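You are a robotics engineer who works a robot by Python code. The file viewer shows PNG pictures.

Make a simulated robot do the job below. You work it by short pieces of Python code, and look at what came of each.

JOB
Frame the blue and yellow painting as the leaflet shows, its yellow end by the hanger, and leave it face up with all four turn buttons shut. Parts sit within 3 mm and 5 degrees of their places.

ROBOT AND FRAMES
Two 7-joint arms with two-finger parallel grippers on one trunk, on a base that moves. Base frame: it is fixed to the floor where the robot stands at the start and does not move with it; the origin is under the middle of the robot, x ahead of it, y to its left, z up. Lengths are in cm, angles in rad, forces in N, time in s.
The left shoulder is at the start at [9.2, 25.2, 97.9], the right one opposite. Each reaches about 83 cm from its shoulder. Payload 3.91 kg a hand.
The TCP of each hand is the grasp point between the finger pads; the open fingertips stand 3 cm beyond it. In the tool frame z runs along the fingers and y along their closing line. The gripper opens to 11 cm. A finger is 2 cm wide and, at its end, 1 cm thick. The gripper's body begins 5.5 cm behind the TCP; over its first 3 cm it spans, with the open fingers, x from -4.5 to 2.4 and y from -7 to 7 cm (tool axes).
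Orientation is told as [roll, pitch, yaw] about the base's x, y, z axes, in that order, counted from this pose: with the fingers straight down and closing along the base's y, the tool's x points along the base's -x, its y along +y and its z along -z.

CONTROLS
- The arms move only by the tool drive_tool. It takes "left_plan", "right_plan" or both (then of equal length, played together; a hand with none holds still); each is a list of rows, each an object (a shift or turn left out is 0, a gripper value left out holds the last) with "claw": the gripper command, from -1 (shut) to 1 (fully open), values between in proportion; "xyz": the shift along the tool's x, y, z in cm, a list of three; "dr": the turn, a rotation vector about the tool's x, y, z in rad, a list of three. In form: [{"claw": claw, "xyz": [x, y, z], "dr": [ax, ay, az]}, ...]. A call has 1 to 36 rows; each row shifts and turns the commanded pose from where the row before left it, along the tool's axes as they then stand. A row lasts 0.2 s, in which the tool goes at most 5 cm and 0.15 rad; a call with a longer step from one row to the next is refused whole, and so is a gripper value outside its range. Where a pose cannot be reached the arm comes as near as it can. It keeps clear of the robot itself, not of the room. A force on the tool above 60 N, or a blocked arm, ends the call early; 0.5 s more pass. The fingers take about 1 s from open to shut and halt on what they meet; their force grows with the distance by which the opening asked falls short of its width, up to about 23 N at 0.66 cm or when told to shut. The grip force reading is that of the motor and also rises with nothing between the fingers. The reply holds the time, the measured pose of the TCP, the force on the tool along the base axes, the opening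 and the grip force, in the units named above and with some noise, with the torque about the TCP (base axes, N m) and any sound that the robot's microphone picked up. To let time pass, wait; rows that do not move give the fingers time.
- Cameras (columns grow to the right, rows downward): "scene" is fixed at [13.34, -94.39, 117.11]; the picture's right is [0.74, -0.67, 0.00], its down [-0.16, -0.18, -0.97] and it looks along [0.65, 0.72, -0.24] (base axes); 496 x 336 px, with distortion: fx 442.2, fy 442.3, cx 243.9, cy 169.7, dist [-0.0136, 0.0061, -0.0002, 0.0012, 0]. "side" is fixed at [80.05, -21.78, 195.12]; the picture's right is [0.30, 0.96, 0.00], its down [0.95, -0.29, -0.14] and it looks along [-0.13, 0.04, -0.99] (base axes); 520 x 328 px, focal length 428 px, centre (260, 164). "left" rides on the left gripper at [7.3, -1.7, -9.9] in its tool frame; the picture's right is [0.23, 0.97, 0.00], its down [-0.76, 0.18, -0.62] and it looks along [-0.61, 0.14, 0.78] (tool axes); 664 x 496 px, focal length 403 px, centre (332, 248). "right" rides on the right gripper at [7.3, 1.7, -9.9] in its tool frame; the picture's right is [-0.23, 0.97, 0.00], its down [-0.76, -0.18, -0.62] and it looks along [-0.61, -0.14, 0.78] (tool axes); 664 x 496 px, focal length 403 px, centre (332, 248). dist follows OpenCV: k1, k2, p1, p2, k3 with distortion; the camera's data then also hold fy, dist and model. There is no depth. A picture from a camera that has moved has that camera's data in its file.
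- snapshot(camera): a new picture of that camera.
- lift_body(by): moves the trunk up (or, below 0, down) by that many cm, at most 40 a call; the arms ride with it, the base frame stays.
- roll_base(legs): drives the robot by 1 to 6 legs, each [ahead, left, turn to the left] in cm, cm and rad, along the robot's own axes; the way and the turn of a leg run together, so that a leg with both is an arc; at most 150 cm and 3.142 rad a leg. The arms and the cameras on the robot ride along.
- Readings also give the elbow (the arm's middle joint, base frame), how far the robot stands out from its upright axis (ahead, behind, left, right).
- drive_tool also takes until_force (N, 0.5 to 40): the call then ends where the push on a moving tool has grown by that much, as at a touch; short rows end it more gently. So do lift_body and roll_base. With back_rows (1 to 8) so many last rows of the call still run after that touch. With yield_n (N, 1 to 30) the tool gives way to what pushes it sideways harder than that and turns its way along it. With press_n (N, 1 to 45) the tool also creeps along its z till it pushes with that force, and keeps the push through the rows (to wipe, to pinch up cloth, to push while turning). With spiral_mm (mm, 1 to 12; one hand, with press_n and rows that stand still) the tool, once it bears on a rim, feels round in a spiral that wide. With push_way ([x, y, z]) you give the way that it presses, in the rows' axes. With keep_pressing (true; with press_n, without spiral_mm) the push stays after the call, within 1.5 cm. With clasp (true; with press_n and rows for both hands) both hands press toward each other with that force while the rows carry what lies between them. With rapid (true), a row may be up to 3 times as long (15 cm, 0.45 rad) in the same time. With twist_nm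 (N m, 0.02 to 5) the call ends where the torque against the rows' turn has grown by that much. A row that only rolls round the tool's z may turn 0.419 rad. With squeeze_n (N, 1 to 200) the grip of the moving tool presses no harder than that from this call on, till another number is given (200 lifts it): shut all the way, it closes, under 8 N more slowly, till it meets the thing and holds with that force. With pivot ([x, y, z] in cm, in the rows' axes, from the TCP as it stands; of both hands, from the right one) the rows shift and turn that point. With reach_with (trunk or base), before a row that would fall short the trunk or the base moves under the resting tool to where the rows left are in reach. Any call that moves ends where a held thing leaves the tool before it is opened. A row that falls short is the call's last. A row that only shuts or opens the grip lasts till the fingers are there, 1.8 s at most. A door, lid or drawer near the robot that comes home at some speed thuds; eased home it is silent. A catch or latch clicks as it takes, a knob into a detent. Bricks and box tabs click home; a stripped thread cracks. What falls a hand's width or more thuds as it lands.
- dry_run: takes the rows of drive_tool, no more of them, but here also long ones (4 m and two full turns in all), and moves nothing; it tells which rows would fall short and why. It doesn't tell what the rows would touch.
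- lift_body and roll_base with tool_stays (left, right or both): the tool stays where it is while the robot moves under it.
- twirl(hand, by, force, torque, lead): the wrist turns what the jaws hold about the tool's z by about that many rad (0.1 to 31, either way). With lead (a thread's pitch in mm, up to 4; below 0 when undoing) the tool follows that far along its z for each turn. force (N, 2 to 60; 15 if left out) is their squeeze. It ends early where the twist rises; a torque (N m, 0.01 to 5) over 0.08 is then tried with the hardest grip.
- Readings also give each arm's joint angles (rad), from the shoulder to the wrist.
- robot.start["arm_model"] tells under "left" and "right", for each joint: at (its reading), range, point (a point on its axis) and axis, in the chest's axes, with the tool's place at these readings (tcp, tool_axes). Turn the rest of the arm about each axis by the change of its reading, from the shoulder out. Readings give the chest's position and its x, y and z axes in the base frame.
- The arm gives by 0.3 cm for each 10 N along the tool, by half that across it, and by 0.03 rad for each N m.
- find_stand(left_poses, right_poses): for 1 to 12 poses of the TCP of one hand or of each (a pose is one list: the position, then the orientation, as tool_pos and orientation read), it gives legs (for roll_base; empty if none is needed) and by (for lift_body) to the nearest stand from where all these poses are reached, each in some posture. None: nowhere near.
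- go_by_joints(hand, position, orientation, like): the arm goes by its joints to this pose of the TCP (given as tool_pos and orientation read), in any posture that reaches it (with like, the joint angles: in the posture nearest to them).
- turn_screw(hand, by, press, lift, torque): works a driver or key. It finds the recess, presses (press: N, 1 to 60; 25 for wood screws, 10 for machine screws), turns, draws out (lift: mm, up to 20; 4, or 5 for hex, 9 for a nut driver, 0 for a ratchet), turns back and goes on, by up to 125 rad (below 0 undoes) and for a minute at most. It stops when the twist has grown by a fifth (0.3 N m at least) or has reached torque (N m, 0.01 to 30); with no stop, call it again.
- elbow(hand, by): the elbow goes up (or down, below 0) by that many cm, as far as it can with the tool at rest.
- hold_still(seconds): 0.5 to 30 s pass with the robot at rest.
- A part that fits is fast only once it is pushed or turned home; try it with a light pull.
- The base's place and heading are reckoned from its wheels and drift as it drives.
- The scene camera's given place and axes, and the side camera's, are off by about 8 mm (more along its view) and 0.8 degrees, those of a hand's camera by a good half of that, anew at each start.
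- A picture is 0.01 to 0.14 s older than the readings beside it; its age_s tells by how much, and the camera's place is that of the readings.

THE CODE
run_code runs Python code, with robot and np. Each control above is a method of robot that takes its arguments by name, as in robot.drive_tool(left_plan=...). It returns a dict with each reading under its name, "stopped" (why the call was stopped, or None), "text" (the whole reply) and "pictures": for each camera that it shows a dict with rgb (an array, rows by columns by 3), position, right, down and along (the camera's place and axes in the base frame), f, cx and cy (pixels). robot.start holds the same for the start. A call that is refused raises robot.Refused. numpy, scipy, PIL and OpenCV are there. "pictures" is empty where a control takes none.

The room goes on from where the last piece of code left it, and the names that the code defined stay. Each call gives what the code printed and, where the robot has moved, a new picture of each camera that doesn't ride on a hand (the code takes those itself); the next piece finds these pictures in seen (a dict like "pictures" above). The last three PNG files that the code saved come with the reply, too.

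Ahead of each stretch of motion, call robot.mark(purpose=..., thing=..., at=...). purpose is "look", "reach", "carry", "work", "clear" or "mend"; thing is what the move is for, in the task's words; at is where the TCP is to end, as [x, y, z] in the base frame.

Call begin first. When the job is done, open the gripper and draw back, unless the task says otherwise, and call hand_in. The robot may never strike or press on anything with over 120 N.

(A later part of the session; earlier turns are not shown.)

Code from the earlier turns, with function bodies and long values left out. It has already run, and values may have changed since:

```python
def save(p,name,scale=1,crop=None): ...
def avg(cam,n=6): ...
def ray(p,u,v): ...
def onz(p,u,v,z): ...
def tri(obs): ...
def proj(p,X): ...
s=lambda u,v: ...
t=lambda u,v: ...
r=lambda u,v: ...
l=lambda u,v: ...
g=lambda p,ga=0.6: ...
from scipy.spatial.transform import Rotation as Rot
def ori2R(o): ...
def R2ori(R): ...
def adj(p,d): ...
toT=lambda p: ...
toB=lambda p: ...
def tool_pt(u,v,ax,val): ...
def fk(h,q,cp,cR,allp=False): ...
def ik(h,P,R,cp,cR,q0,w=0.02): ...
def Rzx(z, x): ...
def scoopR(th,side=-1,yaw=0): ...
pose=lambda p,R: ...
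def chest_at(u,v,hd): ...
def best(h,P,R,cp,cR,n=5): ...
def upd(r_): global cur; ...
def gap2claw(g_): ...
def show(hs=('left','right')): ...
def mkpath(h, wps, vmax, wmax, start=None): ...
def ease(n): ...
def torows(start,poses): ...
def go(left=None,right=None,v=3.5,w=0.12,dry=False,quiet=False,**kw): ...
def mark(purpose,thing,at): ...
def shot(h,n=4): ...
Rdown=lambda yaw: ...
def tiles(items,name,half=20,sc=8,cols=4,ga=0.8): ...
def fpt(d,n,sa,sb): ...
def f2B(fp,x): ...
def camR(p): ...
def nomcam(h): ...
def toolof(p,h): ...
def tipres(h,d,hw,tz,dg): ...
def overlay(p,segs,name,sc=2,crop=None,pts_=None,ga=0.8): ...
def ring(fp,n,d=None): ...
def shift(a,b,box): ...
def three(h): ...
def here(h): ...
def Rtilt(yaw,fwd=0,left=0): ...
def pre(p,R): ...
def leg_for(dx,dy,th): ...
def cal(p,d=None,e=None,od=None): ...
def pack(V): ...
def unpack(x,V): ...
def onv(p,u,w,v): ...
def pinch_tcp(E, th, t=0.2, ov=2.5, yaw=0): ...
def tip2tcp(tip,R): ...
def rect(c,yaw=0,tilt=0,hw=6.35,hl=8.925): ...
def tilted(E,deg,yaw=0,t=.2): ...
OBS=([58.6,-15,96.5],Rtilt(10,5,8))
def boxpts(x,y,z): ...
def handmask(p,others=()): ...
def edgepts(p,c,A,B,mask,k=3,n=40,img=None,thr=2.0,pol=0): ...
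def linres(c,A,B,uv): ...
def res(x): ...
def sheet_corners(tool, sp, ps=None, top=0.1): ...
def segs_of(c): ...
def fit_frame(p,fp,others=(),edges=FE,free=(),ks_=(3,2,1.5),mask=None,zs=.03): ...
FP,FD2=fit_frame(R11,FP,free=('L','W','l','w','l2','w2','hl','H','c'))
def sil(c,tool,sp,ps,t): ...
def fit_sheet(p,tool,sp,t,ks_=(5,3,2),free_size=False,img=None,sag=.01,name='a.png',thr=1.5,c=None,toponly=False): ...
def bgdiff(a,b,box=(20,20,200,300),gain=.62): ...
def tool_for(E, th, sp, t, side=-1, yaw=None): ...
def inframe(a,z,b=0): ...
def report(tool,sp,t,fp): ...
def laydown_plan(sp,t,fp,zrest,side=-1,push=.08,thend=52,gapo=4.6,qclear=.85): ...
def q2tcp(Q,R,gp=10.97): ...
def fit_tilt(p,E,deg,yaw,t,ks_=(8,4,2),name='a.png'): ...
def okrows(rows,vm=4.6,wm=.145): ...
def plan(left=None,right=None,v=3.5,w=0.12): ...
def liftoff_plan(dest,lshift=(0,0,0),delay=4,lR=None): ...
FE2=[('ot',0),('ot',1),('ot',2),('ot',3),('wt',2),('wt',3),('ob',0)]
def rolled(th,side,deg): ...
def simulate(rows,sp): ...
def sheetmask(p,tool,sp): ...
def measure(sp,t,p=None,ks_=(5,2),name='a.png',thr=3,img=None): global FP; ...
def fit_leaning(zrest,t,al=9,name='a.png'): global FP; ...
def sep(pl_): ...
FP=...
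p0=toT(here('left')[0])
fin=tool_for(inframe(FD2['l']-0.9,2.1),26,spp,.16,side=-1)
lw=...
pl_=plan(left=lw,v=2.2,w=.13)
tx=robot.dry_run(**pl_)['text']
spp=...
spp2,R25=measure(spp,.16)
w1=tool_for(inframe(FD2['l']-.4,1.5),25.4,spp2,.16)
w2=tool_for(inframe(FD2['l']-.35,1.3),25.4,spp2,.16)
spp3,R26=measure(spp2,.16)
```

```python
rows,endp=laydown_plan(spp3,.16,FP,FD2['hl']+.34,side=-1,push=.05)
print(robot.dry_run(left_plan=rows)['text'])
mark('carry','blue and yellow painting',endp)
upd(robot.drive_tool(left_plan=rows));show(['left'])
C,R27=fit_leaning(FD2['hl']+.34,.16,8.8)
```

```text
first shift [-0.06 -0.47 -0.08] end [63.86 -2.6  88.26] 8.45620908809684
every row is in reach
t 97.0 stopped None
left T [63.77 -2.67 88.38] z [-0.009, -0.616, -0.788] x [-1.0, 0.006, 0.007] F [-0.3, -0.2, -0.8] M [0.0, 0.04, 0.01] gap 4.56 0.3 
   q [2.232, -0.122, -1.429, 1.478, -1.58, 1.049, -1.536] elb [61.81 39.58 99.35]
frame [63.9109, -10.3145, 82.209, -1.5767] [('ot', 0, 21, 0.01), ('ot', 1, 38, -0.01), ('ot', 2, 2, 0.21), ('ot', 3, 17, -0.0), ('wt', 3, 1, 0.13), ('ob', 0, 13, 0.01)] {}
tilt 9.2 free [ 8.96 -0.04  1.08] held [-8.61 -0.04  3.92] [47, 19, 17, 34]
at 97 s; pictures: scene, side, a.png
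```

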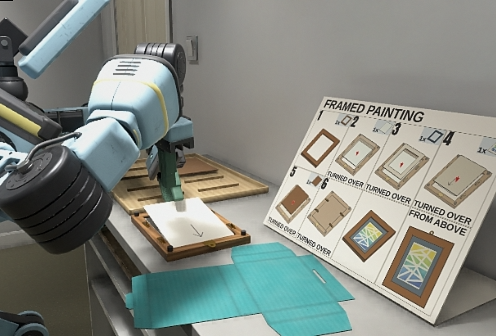

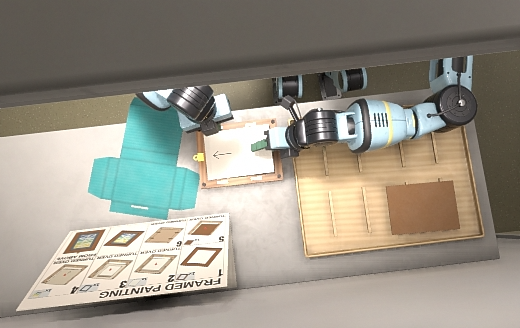

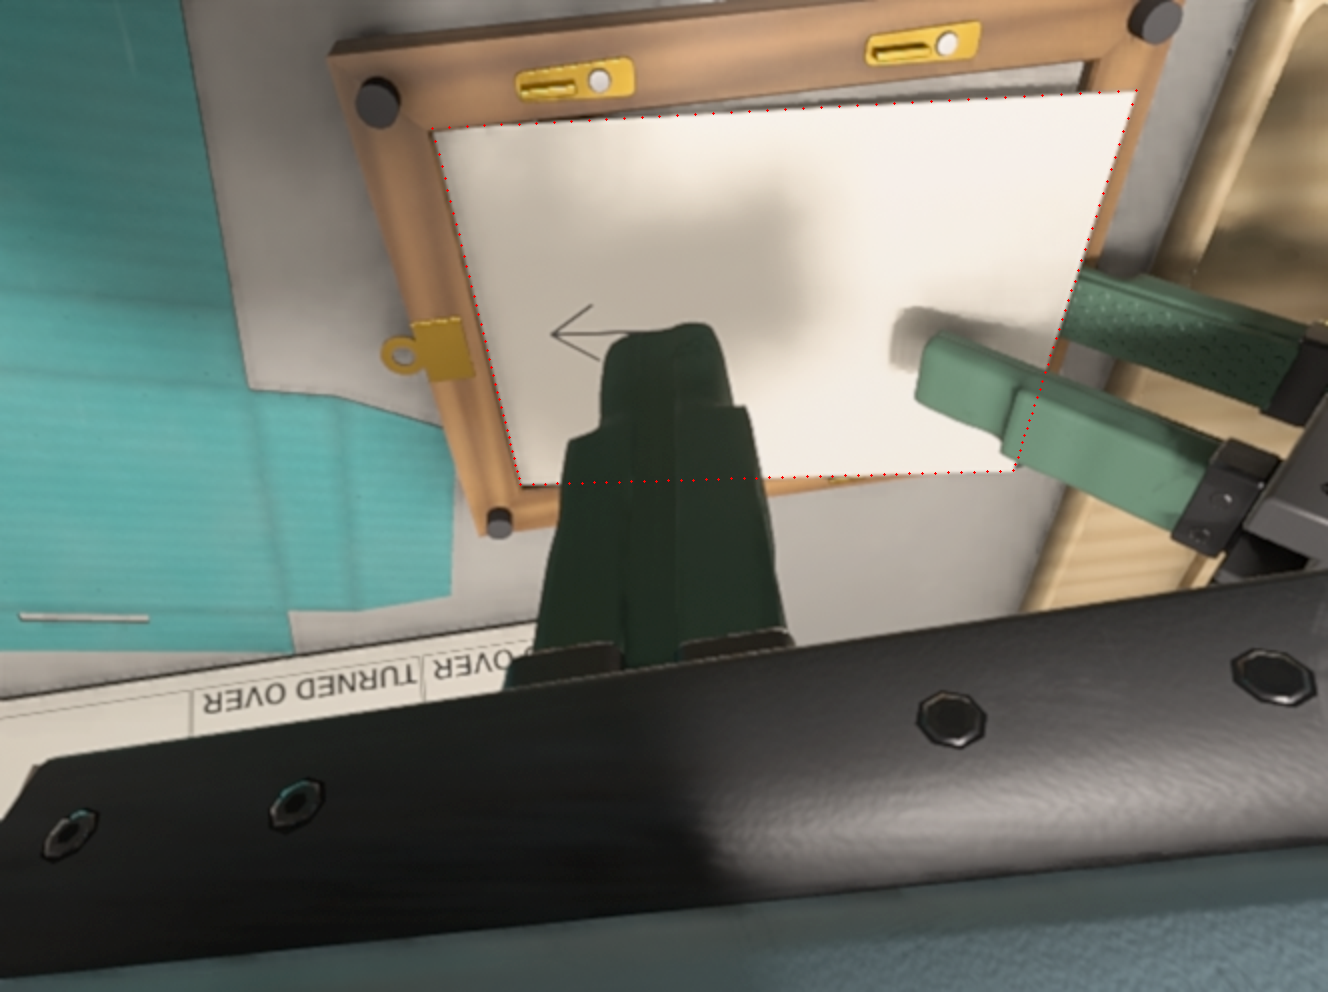

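```python
p0=toT(here('left')[0]);e_=p0+[0.05,2.1,-.17]
mark('clear','blue and yellow painting',e_)
go(left=[(e_,None)],v=.27)
R28=shot('right',6);L20=shot('left')
save(R28,'a.png',2.8,(150,0,620,290));save(L20,'b.png',1.8)
# plan for the back board
yb=-0.026;Yb=Rot.from_euler('z',yb).as_matrix();cb=np.array([83.95,35.75,0])
Rs=scoopR(25,-1,yb);zs=toT(Rs[:,2])
Qb=cb+Yb@[0,7.1,83.9];G=q2tcp(Qb,Rs);pre_=G-2.8*zs
Rpb=Rtilt(10,8,8)
pl0=toT(here('left')[0]);tipb=cb+Yb@[0,-8.05,84.5];tp=tip2tcp(tipb,Rpb)
lw=[(pl0+[.8,4,2.8],scoopR(48),5.0),(pre_+[-2,-3,3.5],scoopR(29),11),(pre_,Rs,11)]
rw=[(tp+[-2.5,-4,5],Rpb),(tp,Rpb)]
pl_=plan(lw,rw,v=3);print(G,pre_,sep(pl_),robot.dry_run(**pl_)['text'])
```

```text
t 99.3 stopped None
left T [63.84 -0.6  88.28] z [-0.007, -0.615, -0.788] x [-1.0, 0.007, 0.004] F [1.4, -0.1, -0.9] M [0.0, -0.01, -0.01] gap 4.56 0.1 
   q [2.243, -0.056, -1.445, 1.555, -1.569, 1.033, -1.522] elb [62.4  41.88 99.5 ]
["left joints allow a turn about the tool's z of: [1.396, -4.538]"]
[84.15 43.25 90.14] [84.21 45.79 91.32] [7.81 6.79 5.94 5.44 5.3  5.46 5.85 6.41 6.55 6.35 5.9  5.61 5.5  5.55 5.66 5.73 5.87 6.38 6.58 6.67] every row is in reach
at 99 s; pictures: scene, side, a.png, b.png
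```

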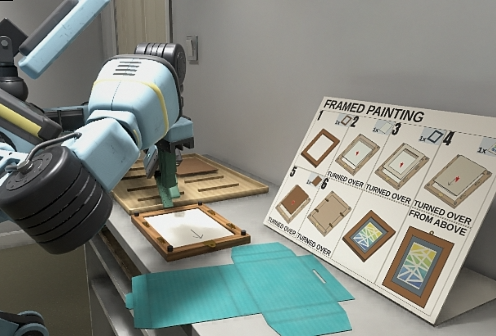

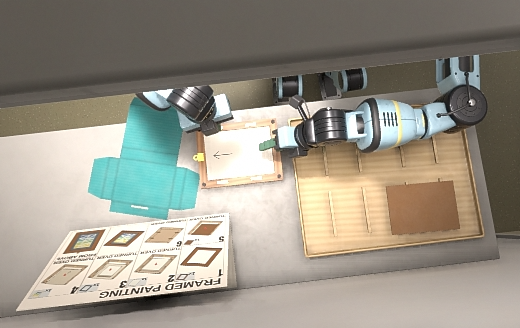

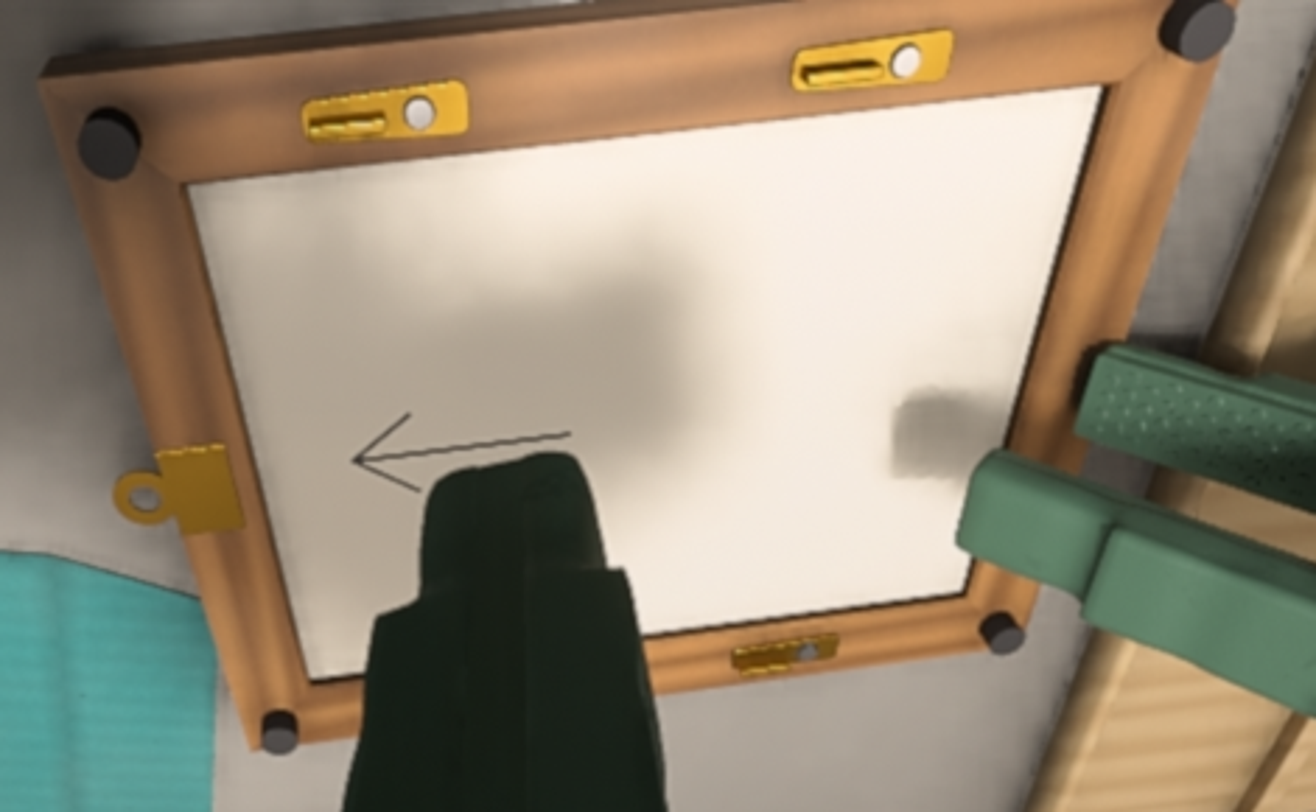

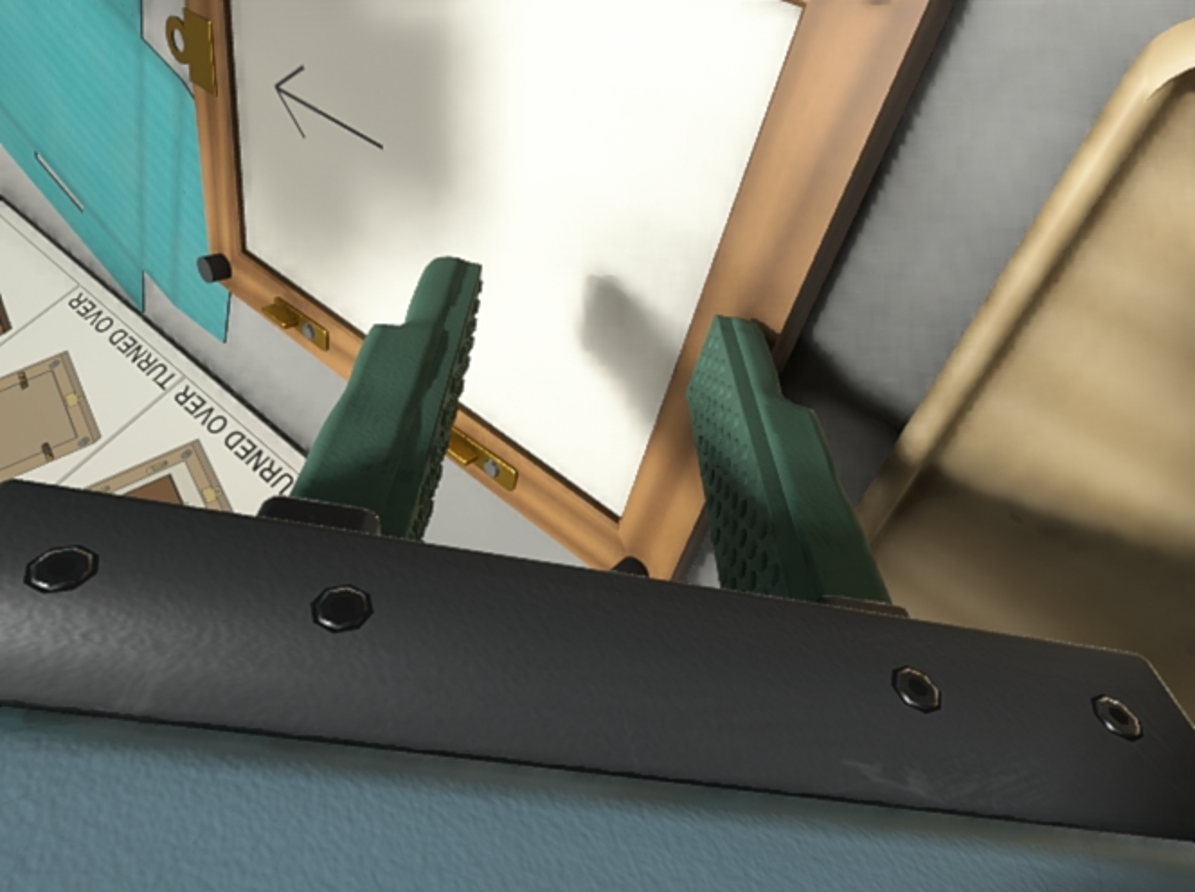

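```python
mark('reach','back board',G)
r_=go(left=lw,right=rw,v=3)
L21=shot('left');R29=shot('right')
sg=rect([83.95,35.75,83.45],yb,hl=8.9)
overlay(cal(L21),sg,'a.png',1.5);overlay(cal(R29),sg,'b.png',1.5)
```

```text
t 103.8 stopped None
left T [84.17 45.63 91.02] z [-0.027, -0.908, -0.417] x [-1.0, 0.029, 0.002] F [0.2, -0.6, -0.4] M [0.01, 0.0, 0.0] gap 10.81 0.1 
   q [1.916, 0.745, -0.937, 1.105, -0.871, 1.499, -2.808] elb [54.91 67.29 91.88]
right T [83.08 27.31 87.26] z [0.142, 0.14, -0.98] x [-0.974, -0.155, -0.164] F [-0.8, 0.1, 0.2] M [0.01, -0.01, 0.0] gap 0.0 17.9 
   q [2.313, -0.033, -1.466, 0.995, -1.592, 1.517, -2.281] elb [ 62.39   0.01 101.43]
["left joints allow a turn about the tool's z of: [0.175, -6.283]", "right joints allow a turn about the tool's z of: [5.236, -0.698]"]
at 104 s; pictures: scene, side, a.png, b.png
```

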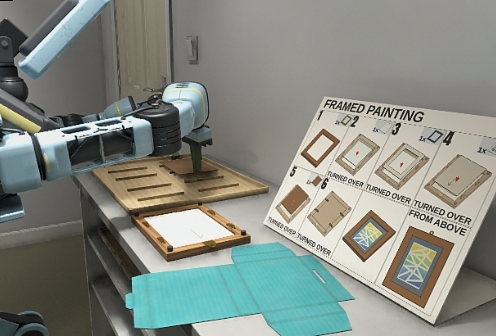

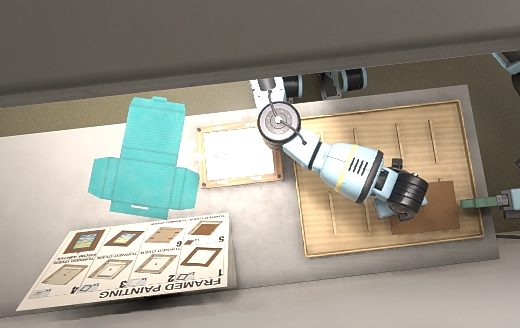

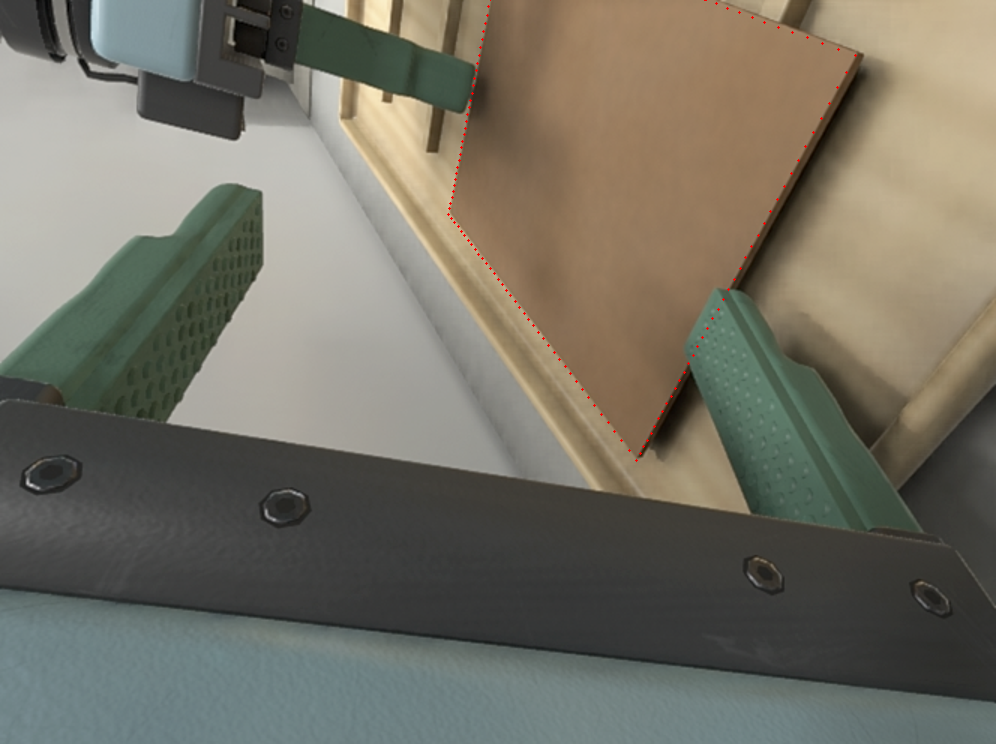

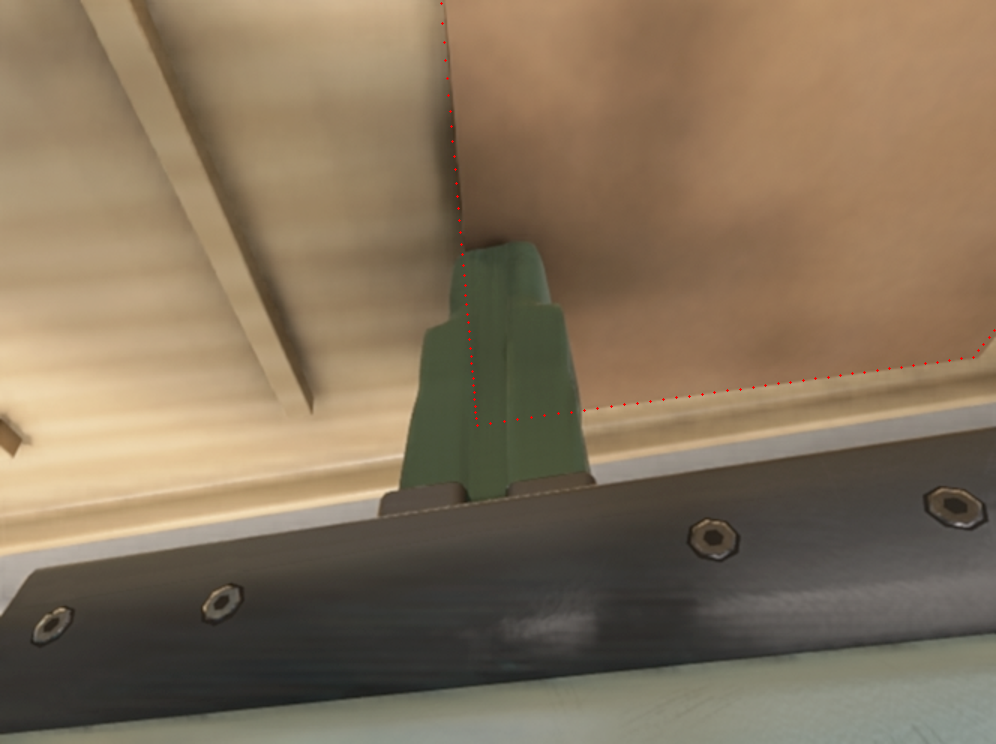

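```python
tp=tip2tcp([83.65,27.7,82.85],Rpb)
mark('work','back board',tp)
go(right=[(tp,Rpb)],v=0.25,until_force=5)
L22=shot('left')
xt,Nn=fit_tilt(L22,[83.72,26.95,82.45],8.3,yb,.25)
```

```text
t 105.7 stopped None
right T [83.37 27.34 85.95] z [0.138, 0.134, -0.981] x [-0.975, -0.155, -0.158] F [-0.1, -0.4, 1.6] M [0.01, 0.07, 0.0] gap 0.0 17.6 
   q [2.293, -0.042, -1.477, 0.976, -1.602, 1.503, -2.292] elb [ 62.16   0.39 100.62]
["right joints allow a turn about the tool's z of: [5.236, -0.698]"]
[83.682, 26.933, 82.327, 8.669, -0.02] raised end (underside) [84.03 44.58 85.02] [27, 50, 50, 6]
at 106 s; pictures: scene, side, a.png
```

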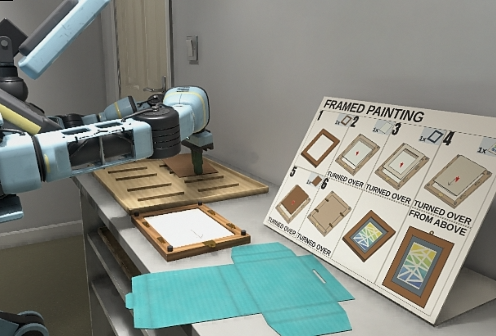

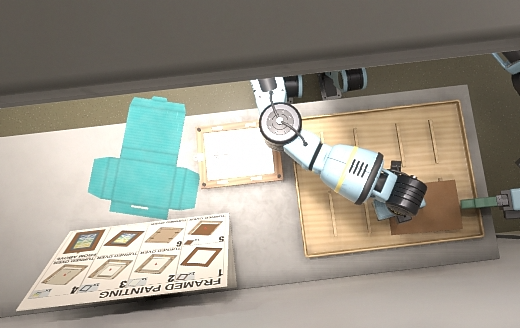

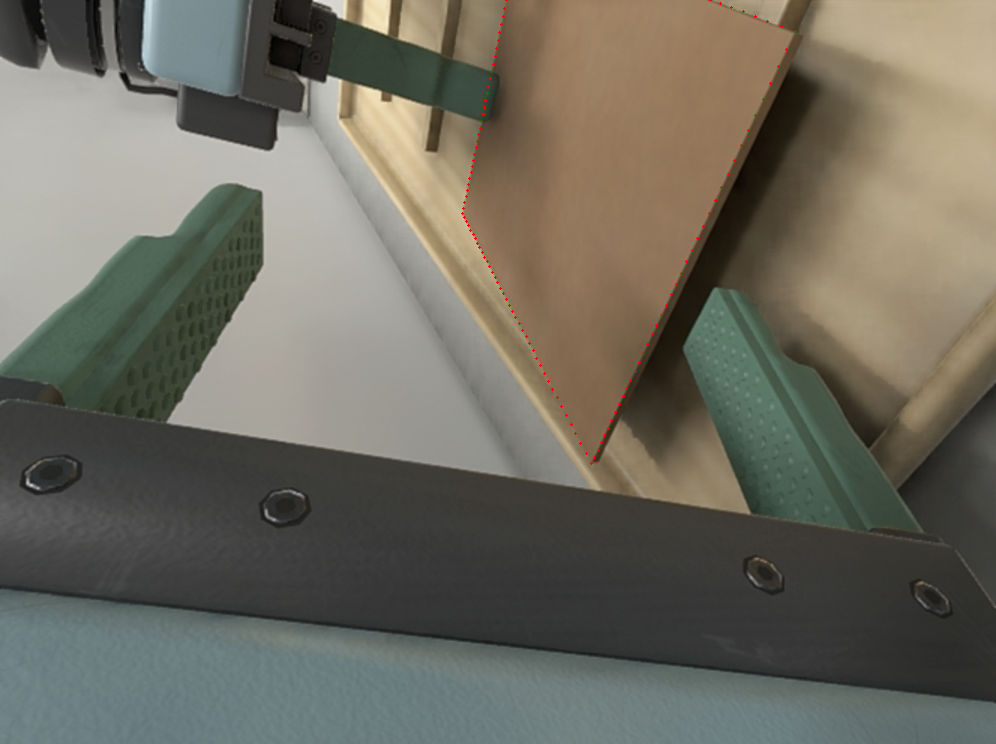

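```python
Rs=scoopR(25,-1,-0.022)
G=q2tcp([84.02,42.85,83.78],Rs,10.81)
mark('reach','back board',G)
r_=go(left=[(G,Rs)],v=0.7,until_force=4)
L23=shot('left');xt2,Nn=fit_tilt(L23,xt[:3],xt[3],xt[4],.25)
P,R=here('left');Qn=toT(P+R@[0,5.4,3]);print('tip',Qn)
if r_['stopped'] is None and Nn[1]-Qn[1]>1.2 and Nn[2]>Qn[2]+.6:
    upd(robot.drive_tool(**liftoff_plan([OBS],(0,.45,.65))));show()
    L24=shot('left');R30=shot('right',8);save(L24,'b.png',1.5)
    FP,_=fit_frame(R30,FP,edges=[('ot',0),('ot',1),('ot',2),('ot',3),('ob',0)],ks_=(5,2,1.5))
```

```text
t 107.5 stopped None
left T [84.12 43.36 90.1 ] z [-0.023, -0.904, -0.426] x [-1.0, 0.026, -0.003] F [0.1, -0.3, 0.2] M [0.01, -0.01, -0.03] gap 10.81 0.1 
   q [1.894, 0.73, -0.944, 1.155, -0.894, 1.442, -2.786] elb [55.3  66.93 91.48]
["left joints allow a turn about the tool's z of: [0.175, -6.283]"]
[83.71, 26.881, 82.426, 8.681, -0.019] raised end (underside) [84.05 44.52 85.12] [28, 45, 32, 11]
tip [84.12 42.94 83.93]
t 112.7 stopped None
left T [84.08 43.77 90.8 ] z [-0.021, -0.906, -0.423] x [-1.0, 0.023, -0.0] F [-0.6, -0.3, 0.3] M [-0.04, 0.03, -0.02] gap 0.18 23.6 
   q [1.901, 0.735, -0.939, 1.152, -0.89, 1.45, -2.779] elb [55.1  66.97 91.69]
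right T [ 58.41 -15.25  96.43] z [0.087, 0.141, -0.986] x [-0.981, -0.161, -0.109] F [0.0, 0.0, -0.6] M [0.01, -0.01, 0.02] gap 0.0 17.7 
   q [2.363, 1.408, -1.133, 2.164, -1.164, 1.869, -2.454] elb [ 36.88 -36.26 100.65]
frame [63.8574, -10.3944, 82.1269, -1.5769] [('ot', 0, 23, -0.04), ('ot', 1, 38, -0.03), ('ot', 2, 16, -0.09), ('ot', 3, 40, -0.02), ('ob', 0, 16, 0.06)] {}
at 113 s; pictures: scene, side, a.png, b.png
```

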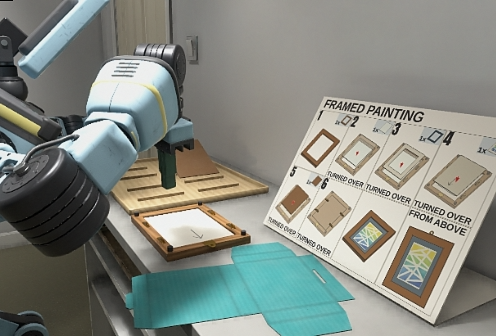

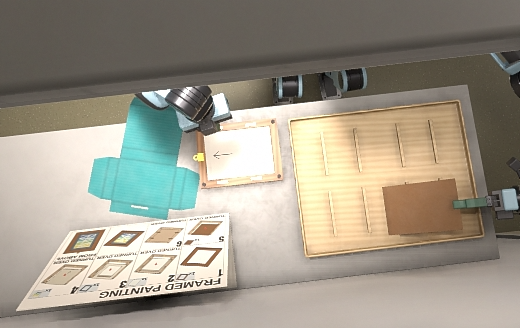

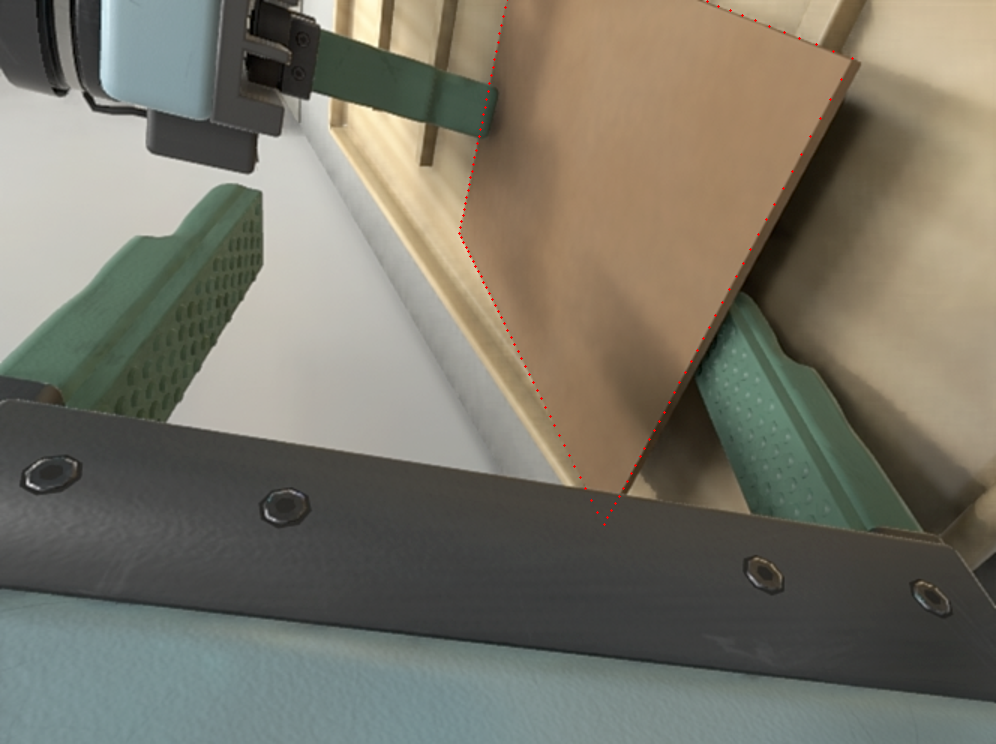

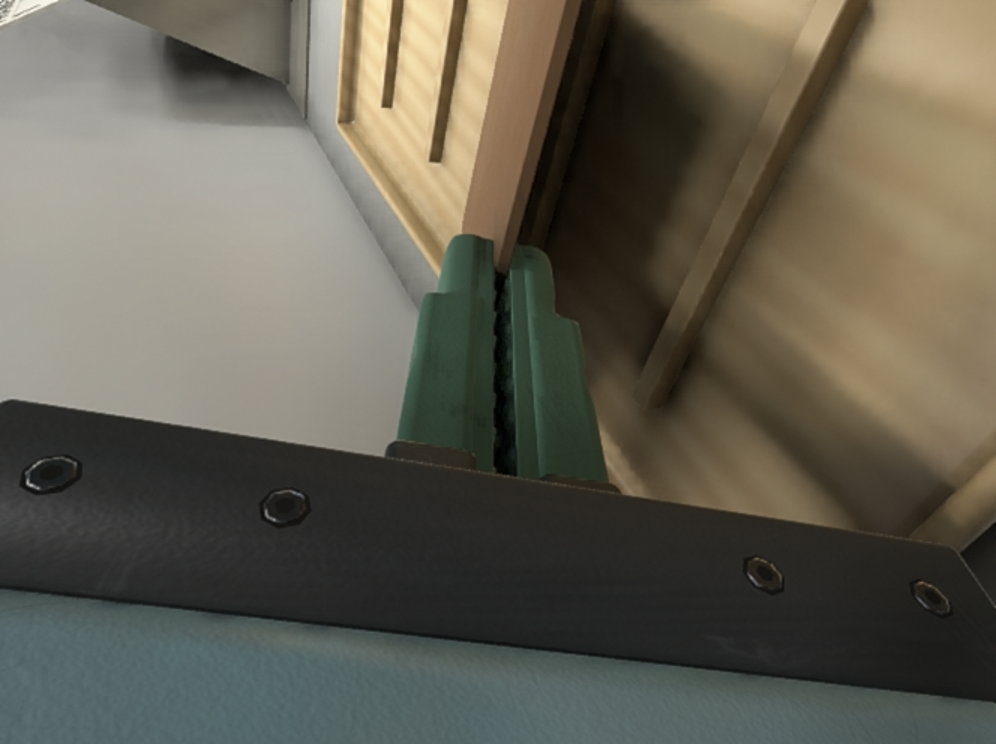

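```python
spb=np.array([0,1.4,0,0,0,0]);FP[2]=82.19
p0=toT(here('left')[0]);fin=tool_for(inframe(FD2['l']-0.8,2.1),26,spb,.27,side=-1)
lw=[(p0+[-.2,-.2,2.8],scoopR(26,-1,-.022)),(p0+[-4,-7,5.3],scoopR(28,-1,-.02)),(fin[0]+[1.5,9,2.8],scoopR(28)),fin]
tx=robot.dry_run(**plan(left=lw,v=3))['text'];print(tx)
if tx.startswith('every row'):
    mark('carry','back board',fin[0]-[0,.8,1.0])
    go(left=lw,v=3)
    R31=shot('right',8)
    spb,_=measure(spb,.27,R31,ks_=(9,4,2),img=bgdiff(R30,R31,(20,20,150,300),0),thr=3)
    print('target was',fin[0],toT(fin[1][:,2]).round(4).tolist())
```

```text
every row is in reach
t 117.2 stopped None
left T [64.02 -1.43 92.77] z [-0.002, -0.896, -0.444] x [-1.0, 0.003, -0.002] F [-0.1, -0.2, -1.1] M [0.06, -0.01, 0.01] gap 0.18 23.0 
   q [2.129, 0.075, -1.388, 1.707, -1.705, 0.648, -1.492] elb [62.71 46.02 95.95]
["left joints allow a turn about the tool's z of: [1.396, -4.712]"]
sheet [0.0021, 1.6986, 0.0071, 0.0124, -0.0008, -0.287] [6.35, 8.9] [(30, 0.46, 0.76), (58, 0.02, 0.09), (50, 0.05, 0.08)]
lower corners [[70.36, -3.08, 92.15], [57.66, -2.96, 92.17], [57.5, -19.01, 84.46], [70.2, -19.12, 84.44]]
frame [63.8617, -10.4272, 82.186, -1.5776] [('ot', 0, 22, -0.03), ('ot', 1, 38, -0.04), ('ot', 3, 12, -0.02), ('wt', 3, 10, -0.1), ('ob', 0, 15, 0.09)] {}
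in frame (a,b,z): held [-7.41  0.1   9.97] free [8.64 0.05 2.26] free corners [ 8.62 -6.3   2.27] [8.65 6.4  2.25]
target was [63.91 -1.36 92.83] [-0.0055, -0.8988, -0.4384]
at 117 s; pictures: scene, side, a.png
```

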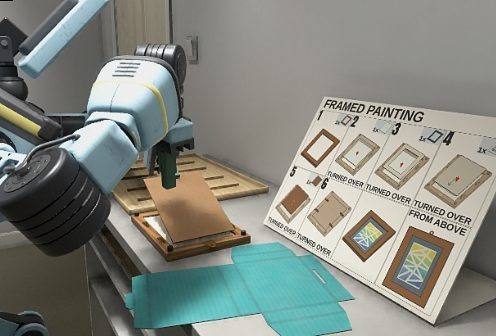

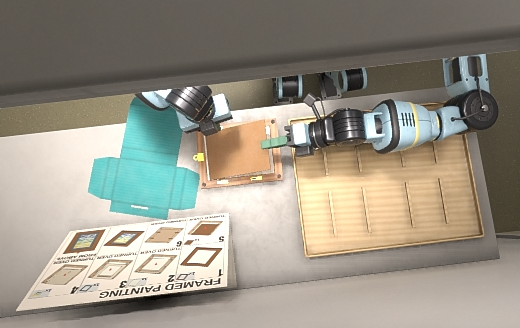

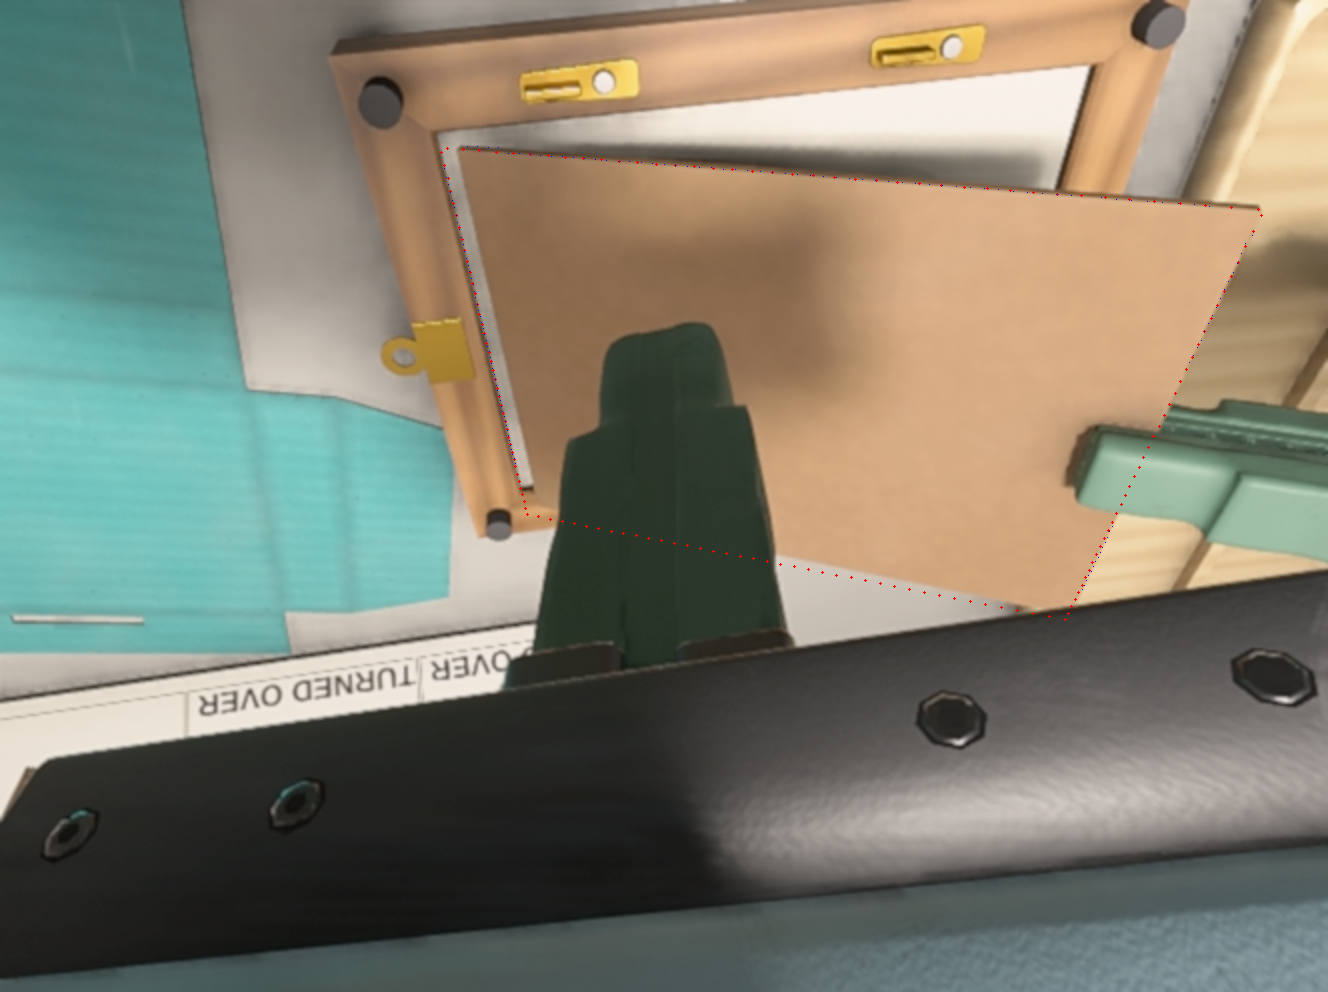

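```python
def measure(sp,t,p=None,ks_=(5,2),name='a.png',thr=3,img=None,toponly=False):
    global FP
    p=p or shot('right',8);tl=here('left')
    sp=np.array(sp,float);sp[3:]*=.5
    sp,_=fit_sheet(p,tl,sp,t,ks_,False,img,thr=thr,name=name,toponly=toponly)
    FP[2]=82.19;FP,_=fit_frame(p,FP,[(tl,.2)],edges=FE2,mask=sheetmask(p,tl,sp),zs=.1,ks_=(4,2,1.5))
    report(tl,sp,t,FP);return sp,p
spb,_=measure([.02,1.35,0.005,0,0,0],.28,R31,ks_=(3,2,1.5),toponly=True)
```

```text
sheet [0.0096, 1.5877, -0.0, -0.0061, -0.0012, -0.0413] [6.35, 8.9] [(31, 0.03, 0.09), (58, 0.02, 0.07), (45, -0.01, 0.07), (19, -0.01, 0.04)]
lower corners [[70.35, -2.83, 91.99], [57.65, -2.79, 91.97], [57.62, -18.69, 83.97], [70.32, -18.73, 83.99]]
frame [63.8618, -10.4274, 82.1856, -1.5776] [('ot', 0, 22, -0.03), ('ot', 1, 38, -0.05), ('ot', 3, 11, -0.01), ('wt', 3, 9, -0.09), ('ob', 0, 15, 0.09)] {}
in frame (a,b,z): held [-7.62  0.09  9.8 ] free [8.28 0.17 1.79] free corners [ 8.31 -6.18  1.79] [8.25 6.52 1.8 ]
at 117 s; pictures: a.png
```

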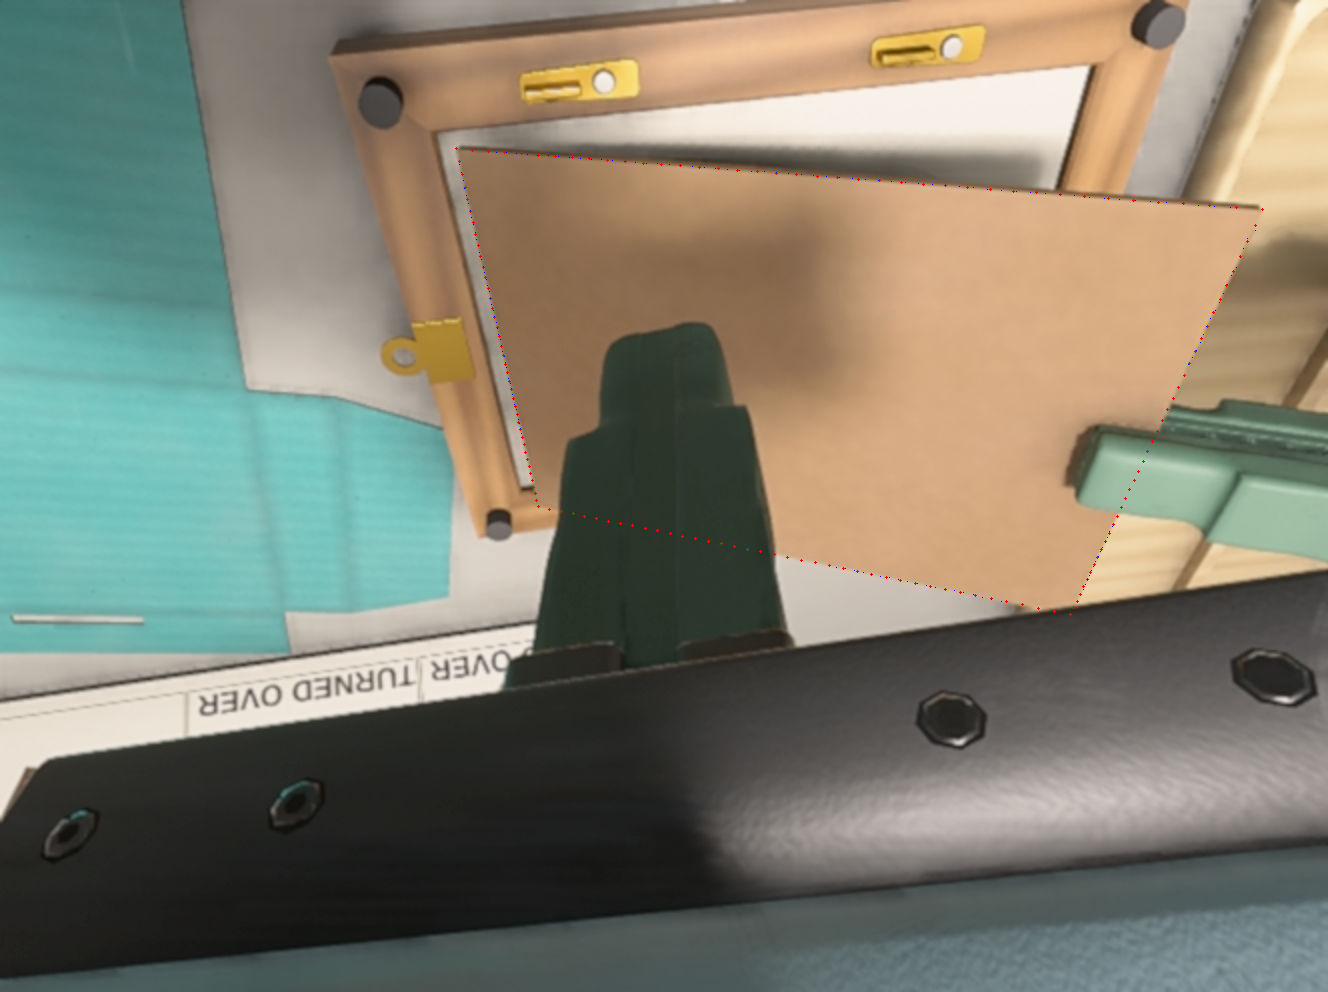

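```python
w2=tool_for(inframe(FD2['l']-.5,1.1,.05),26,spb,.28,yaw=FP[3]+np.pi/2+.0015)
w1=(w2[0]+[0,.05,.5],w2[1])
go(left=[w1,w2],v=.25,w=.02,until_force=4)
spb2,R32=measure(spb,.28,ks_=(2.5,2,1.5),toponly=True)
```

```text
t 118.6 stopped None
left T [63.86 -1.42 91.78] z [-0.002, -0.904, -0.427] x [-1.0, 0.003, -0.002] F [0.3, -0.1, -1.1] M [0.05, -0.02, 0.02] gap 0.18 23.3 
   q [2.101, 0.082, -1.4, 1.721, -1.74, 0.62, -1.484] elb [62.5  46.2  94.81]
["left joints allow a turn about the tool's z of: [1.396, -4.712]"]
sheet [0.0382, 1.5657, -0.0006, -0.008, -0.0028, -0.013] [6.35, 8.9] [(35, -0.02, 0.08), (60, -0.0, 0.07), (49, -0.0, 0.05), (24, -0.05, 0.06)]
lower corners [[70.17, -2.78, 90.99], [57.47, -2.77, 91.0], [57.45, -18.8, 83.26], [70.15, -18.82, 83.25]]
frame [63.855, -10.4308, 82.1843, -1.5776] [('ot', 0, 22, -0.06), ('ot', 1, 38, -0.06), ('ot', 3, 10, -0.04), ('wt', 3, 7, -0.1), ('ob', 0, 14, 0.08)] {}
in frame (a,b,z): held [-7.65 -0.09  8.81] free [ 8.38 -0.    1.07] free corners [ 8.41 -6.35  1.08] [8.34 6.35 1.07]
at 119 s; pictures: scene, side, a.png
```

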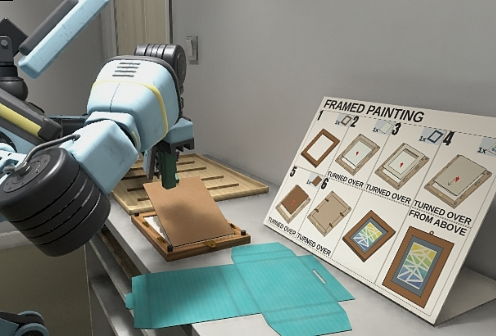

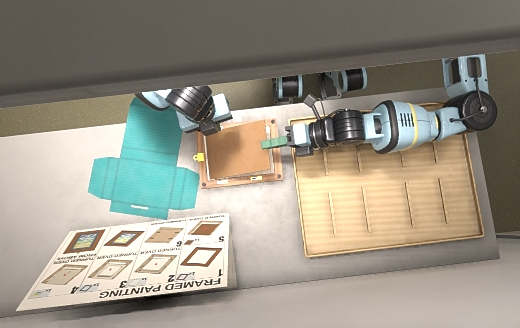

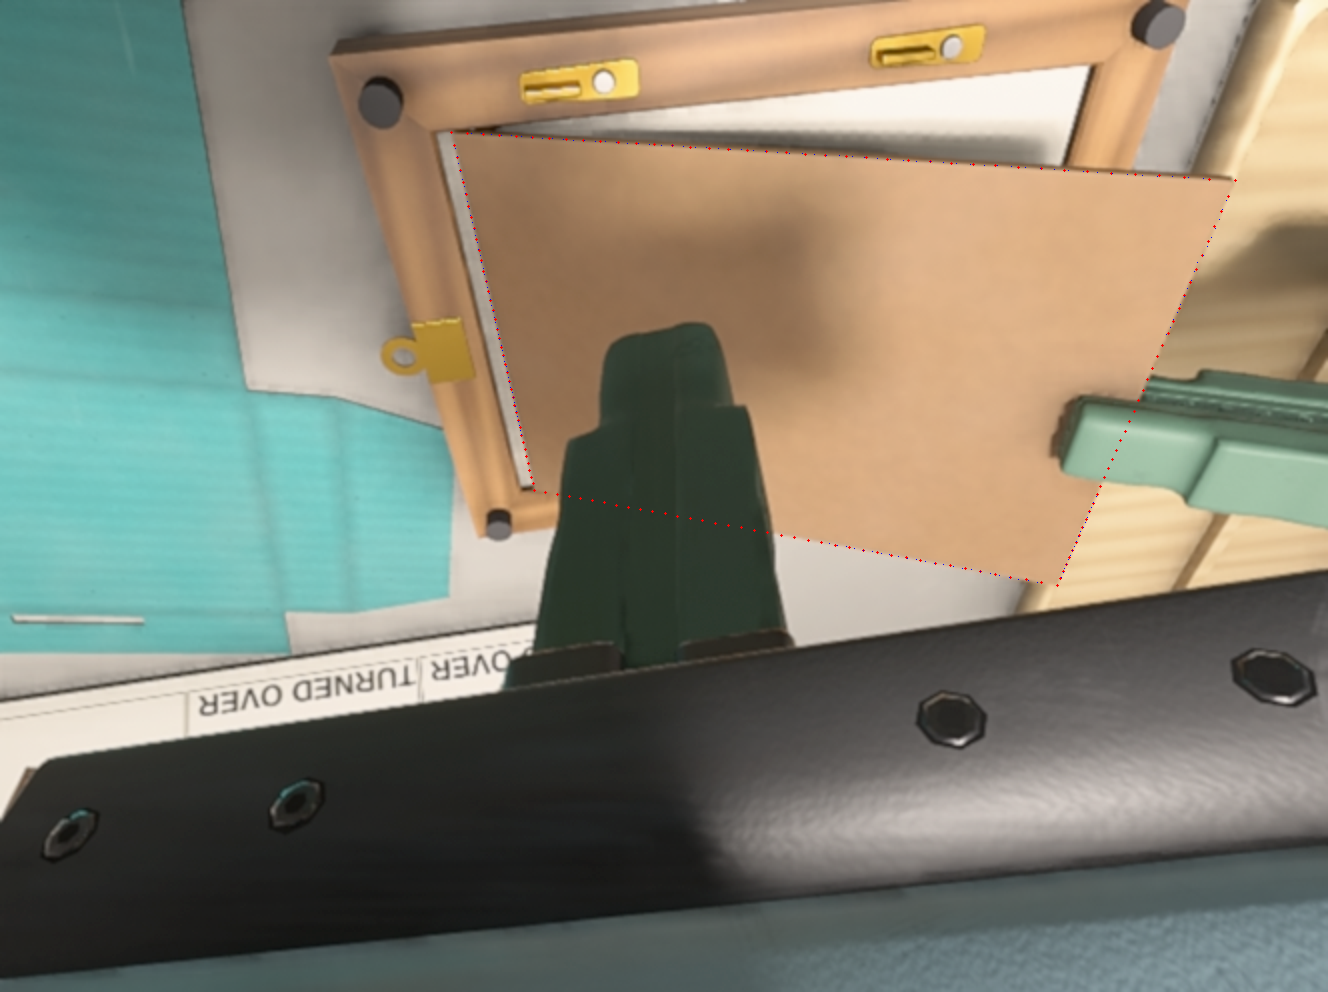

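```python
rows,endp=laydown_plan(spb2,.28,FP,1.08,side=-1,push=.05)
print(robot.dry_run(left_plan=rows)['text'])
mark('carry','back board',endp)
upd(robot.drive_tool(left_plan=rows));show(['left'])
C,R33=fit_leaning(1.1,.28,8.2)
L25=shot('left');save(L25,'b.png',1.8)
```

```text
first shift [ 0.09 -0.46 -0.06] end [63.95 -2.65 88.24] 7.503454373679706
every row is in reach
t 123.1 stopped None
left T [63.87 -2.82 88.29] z [-0.012, -0.613, -0.79] x [-1.0, 0.012, 0.006] F [-0.4, 0.1, 0.7] M [0.01, 0.03, -0.01] gap 4.62 0.0 
   q [2.271, -0.119, -1.473, 1.47, -1.527, 1.007, -1.553] elb [ 62.14  39.53 100.17]
frame [63.8345, -10.456, 82.1845, -1.5784] [('ot', 0, 22, -0.01), ('ot', 1, 38, -0.07), ('ot', 3, 17, -0.08), ('wt', 3, 1, -0.19), ('ob', 0, 13, 0.07)] {}
tilt 8.5 free [ 9.06 -0.04  1.39] held [-8.54 -0.05  4.01] [49, 15, 17, 34]
at 123 s; pictures: scene, side, a.png, b.png
```

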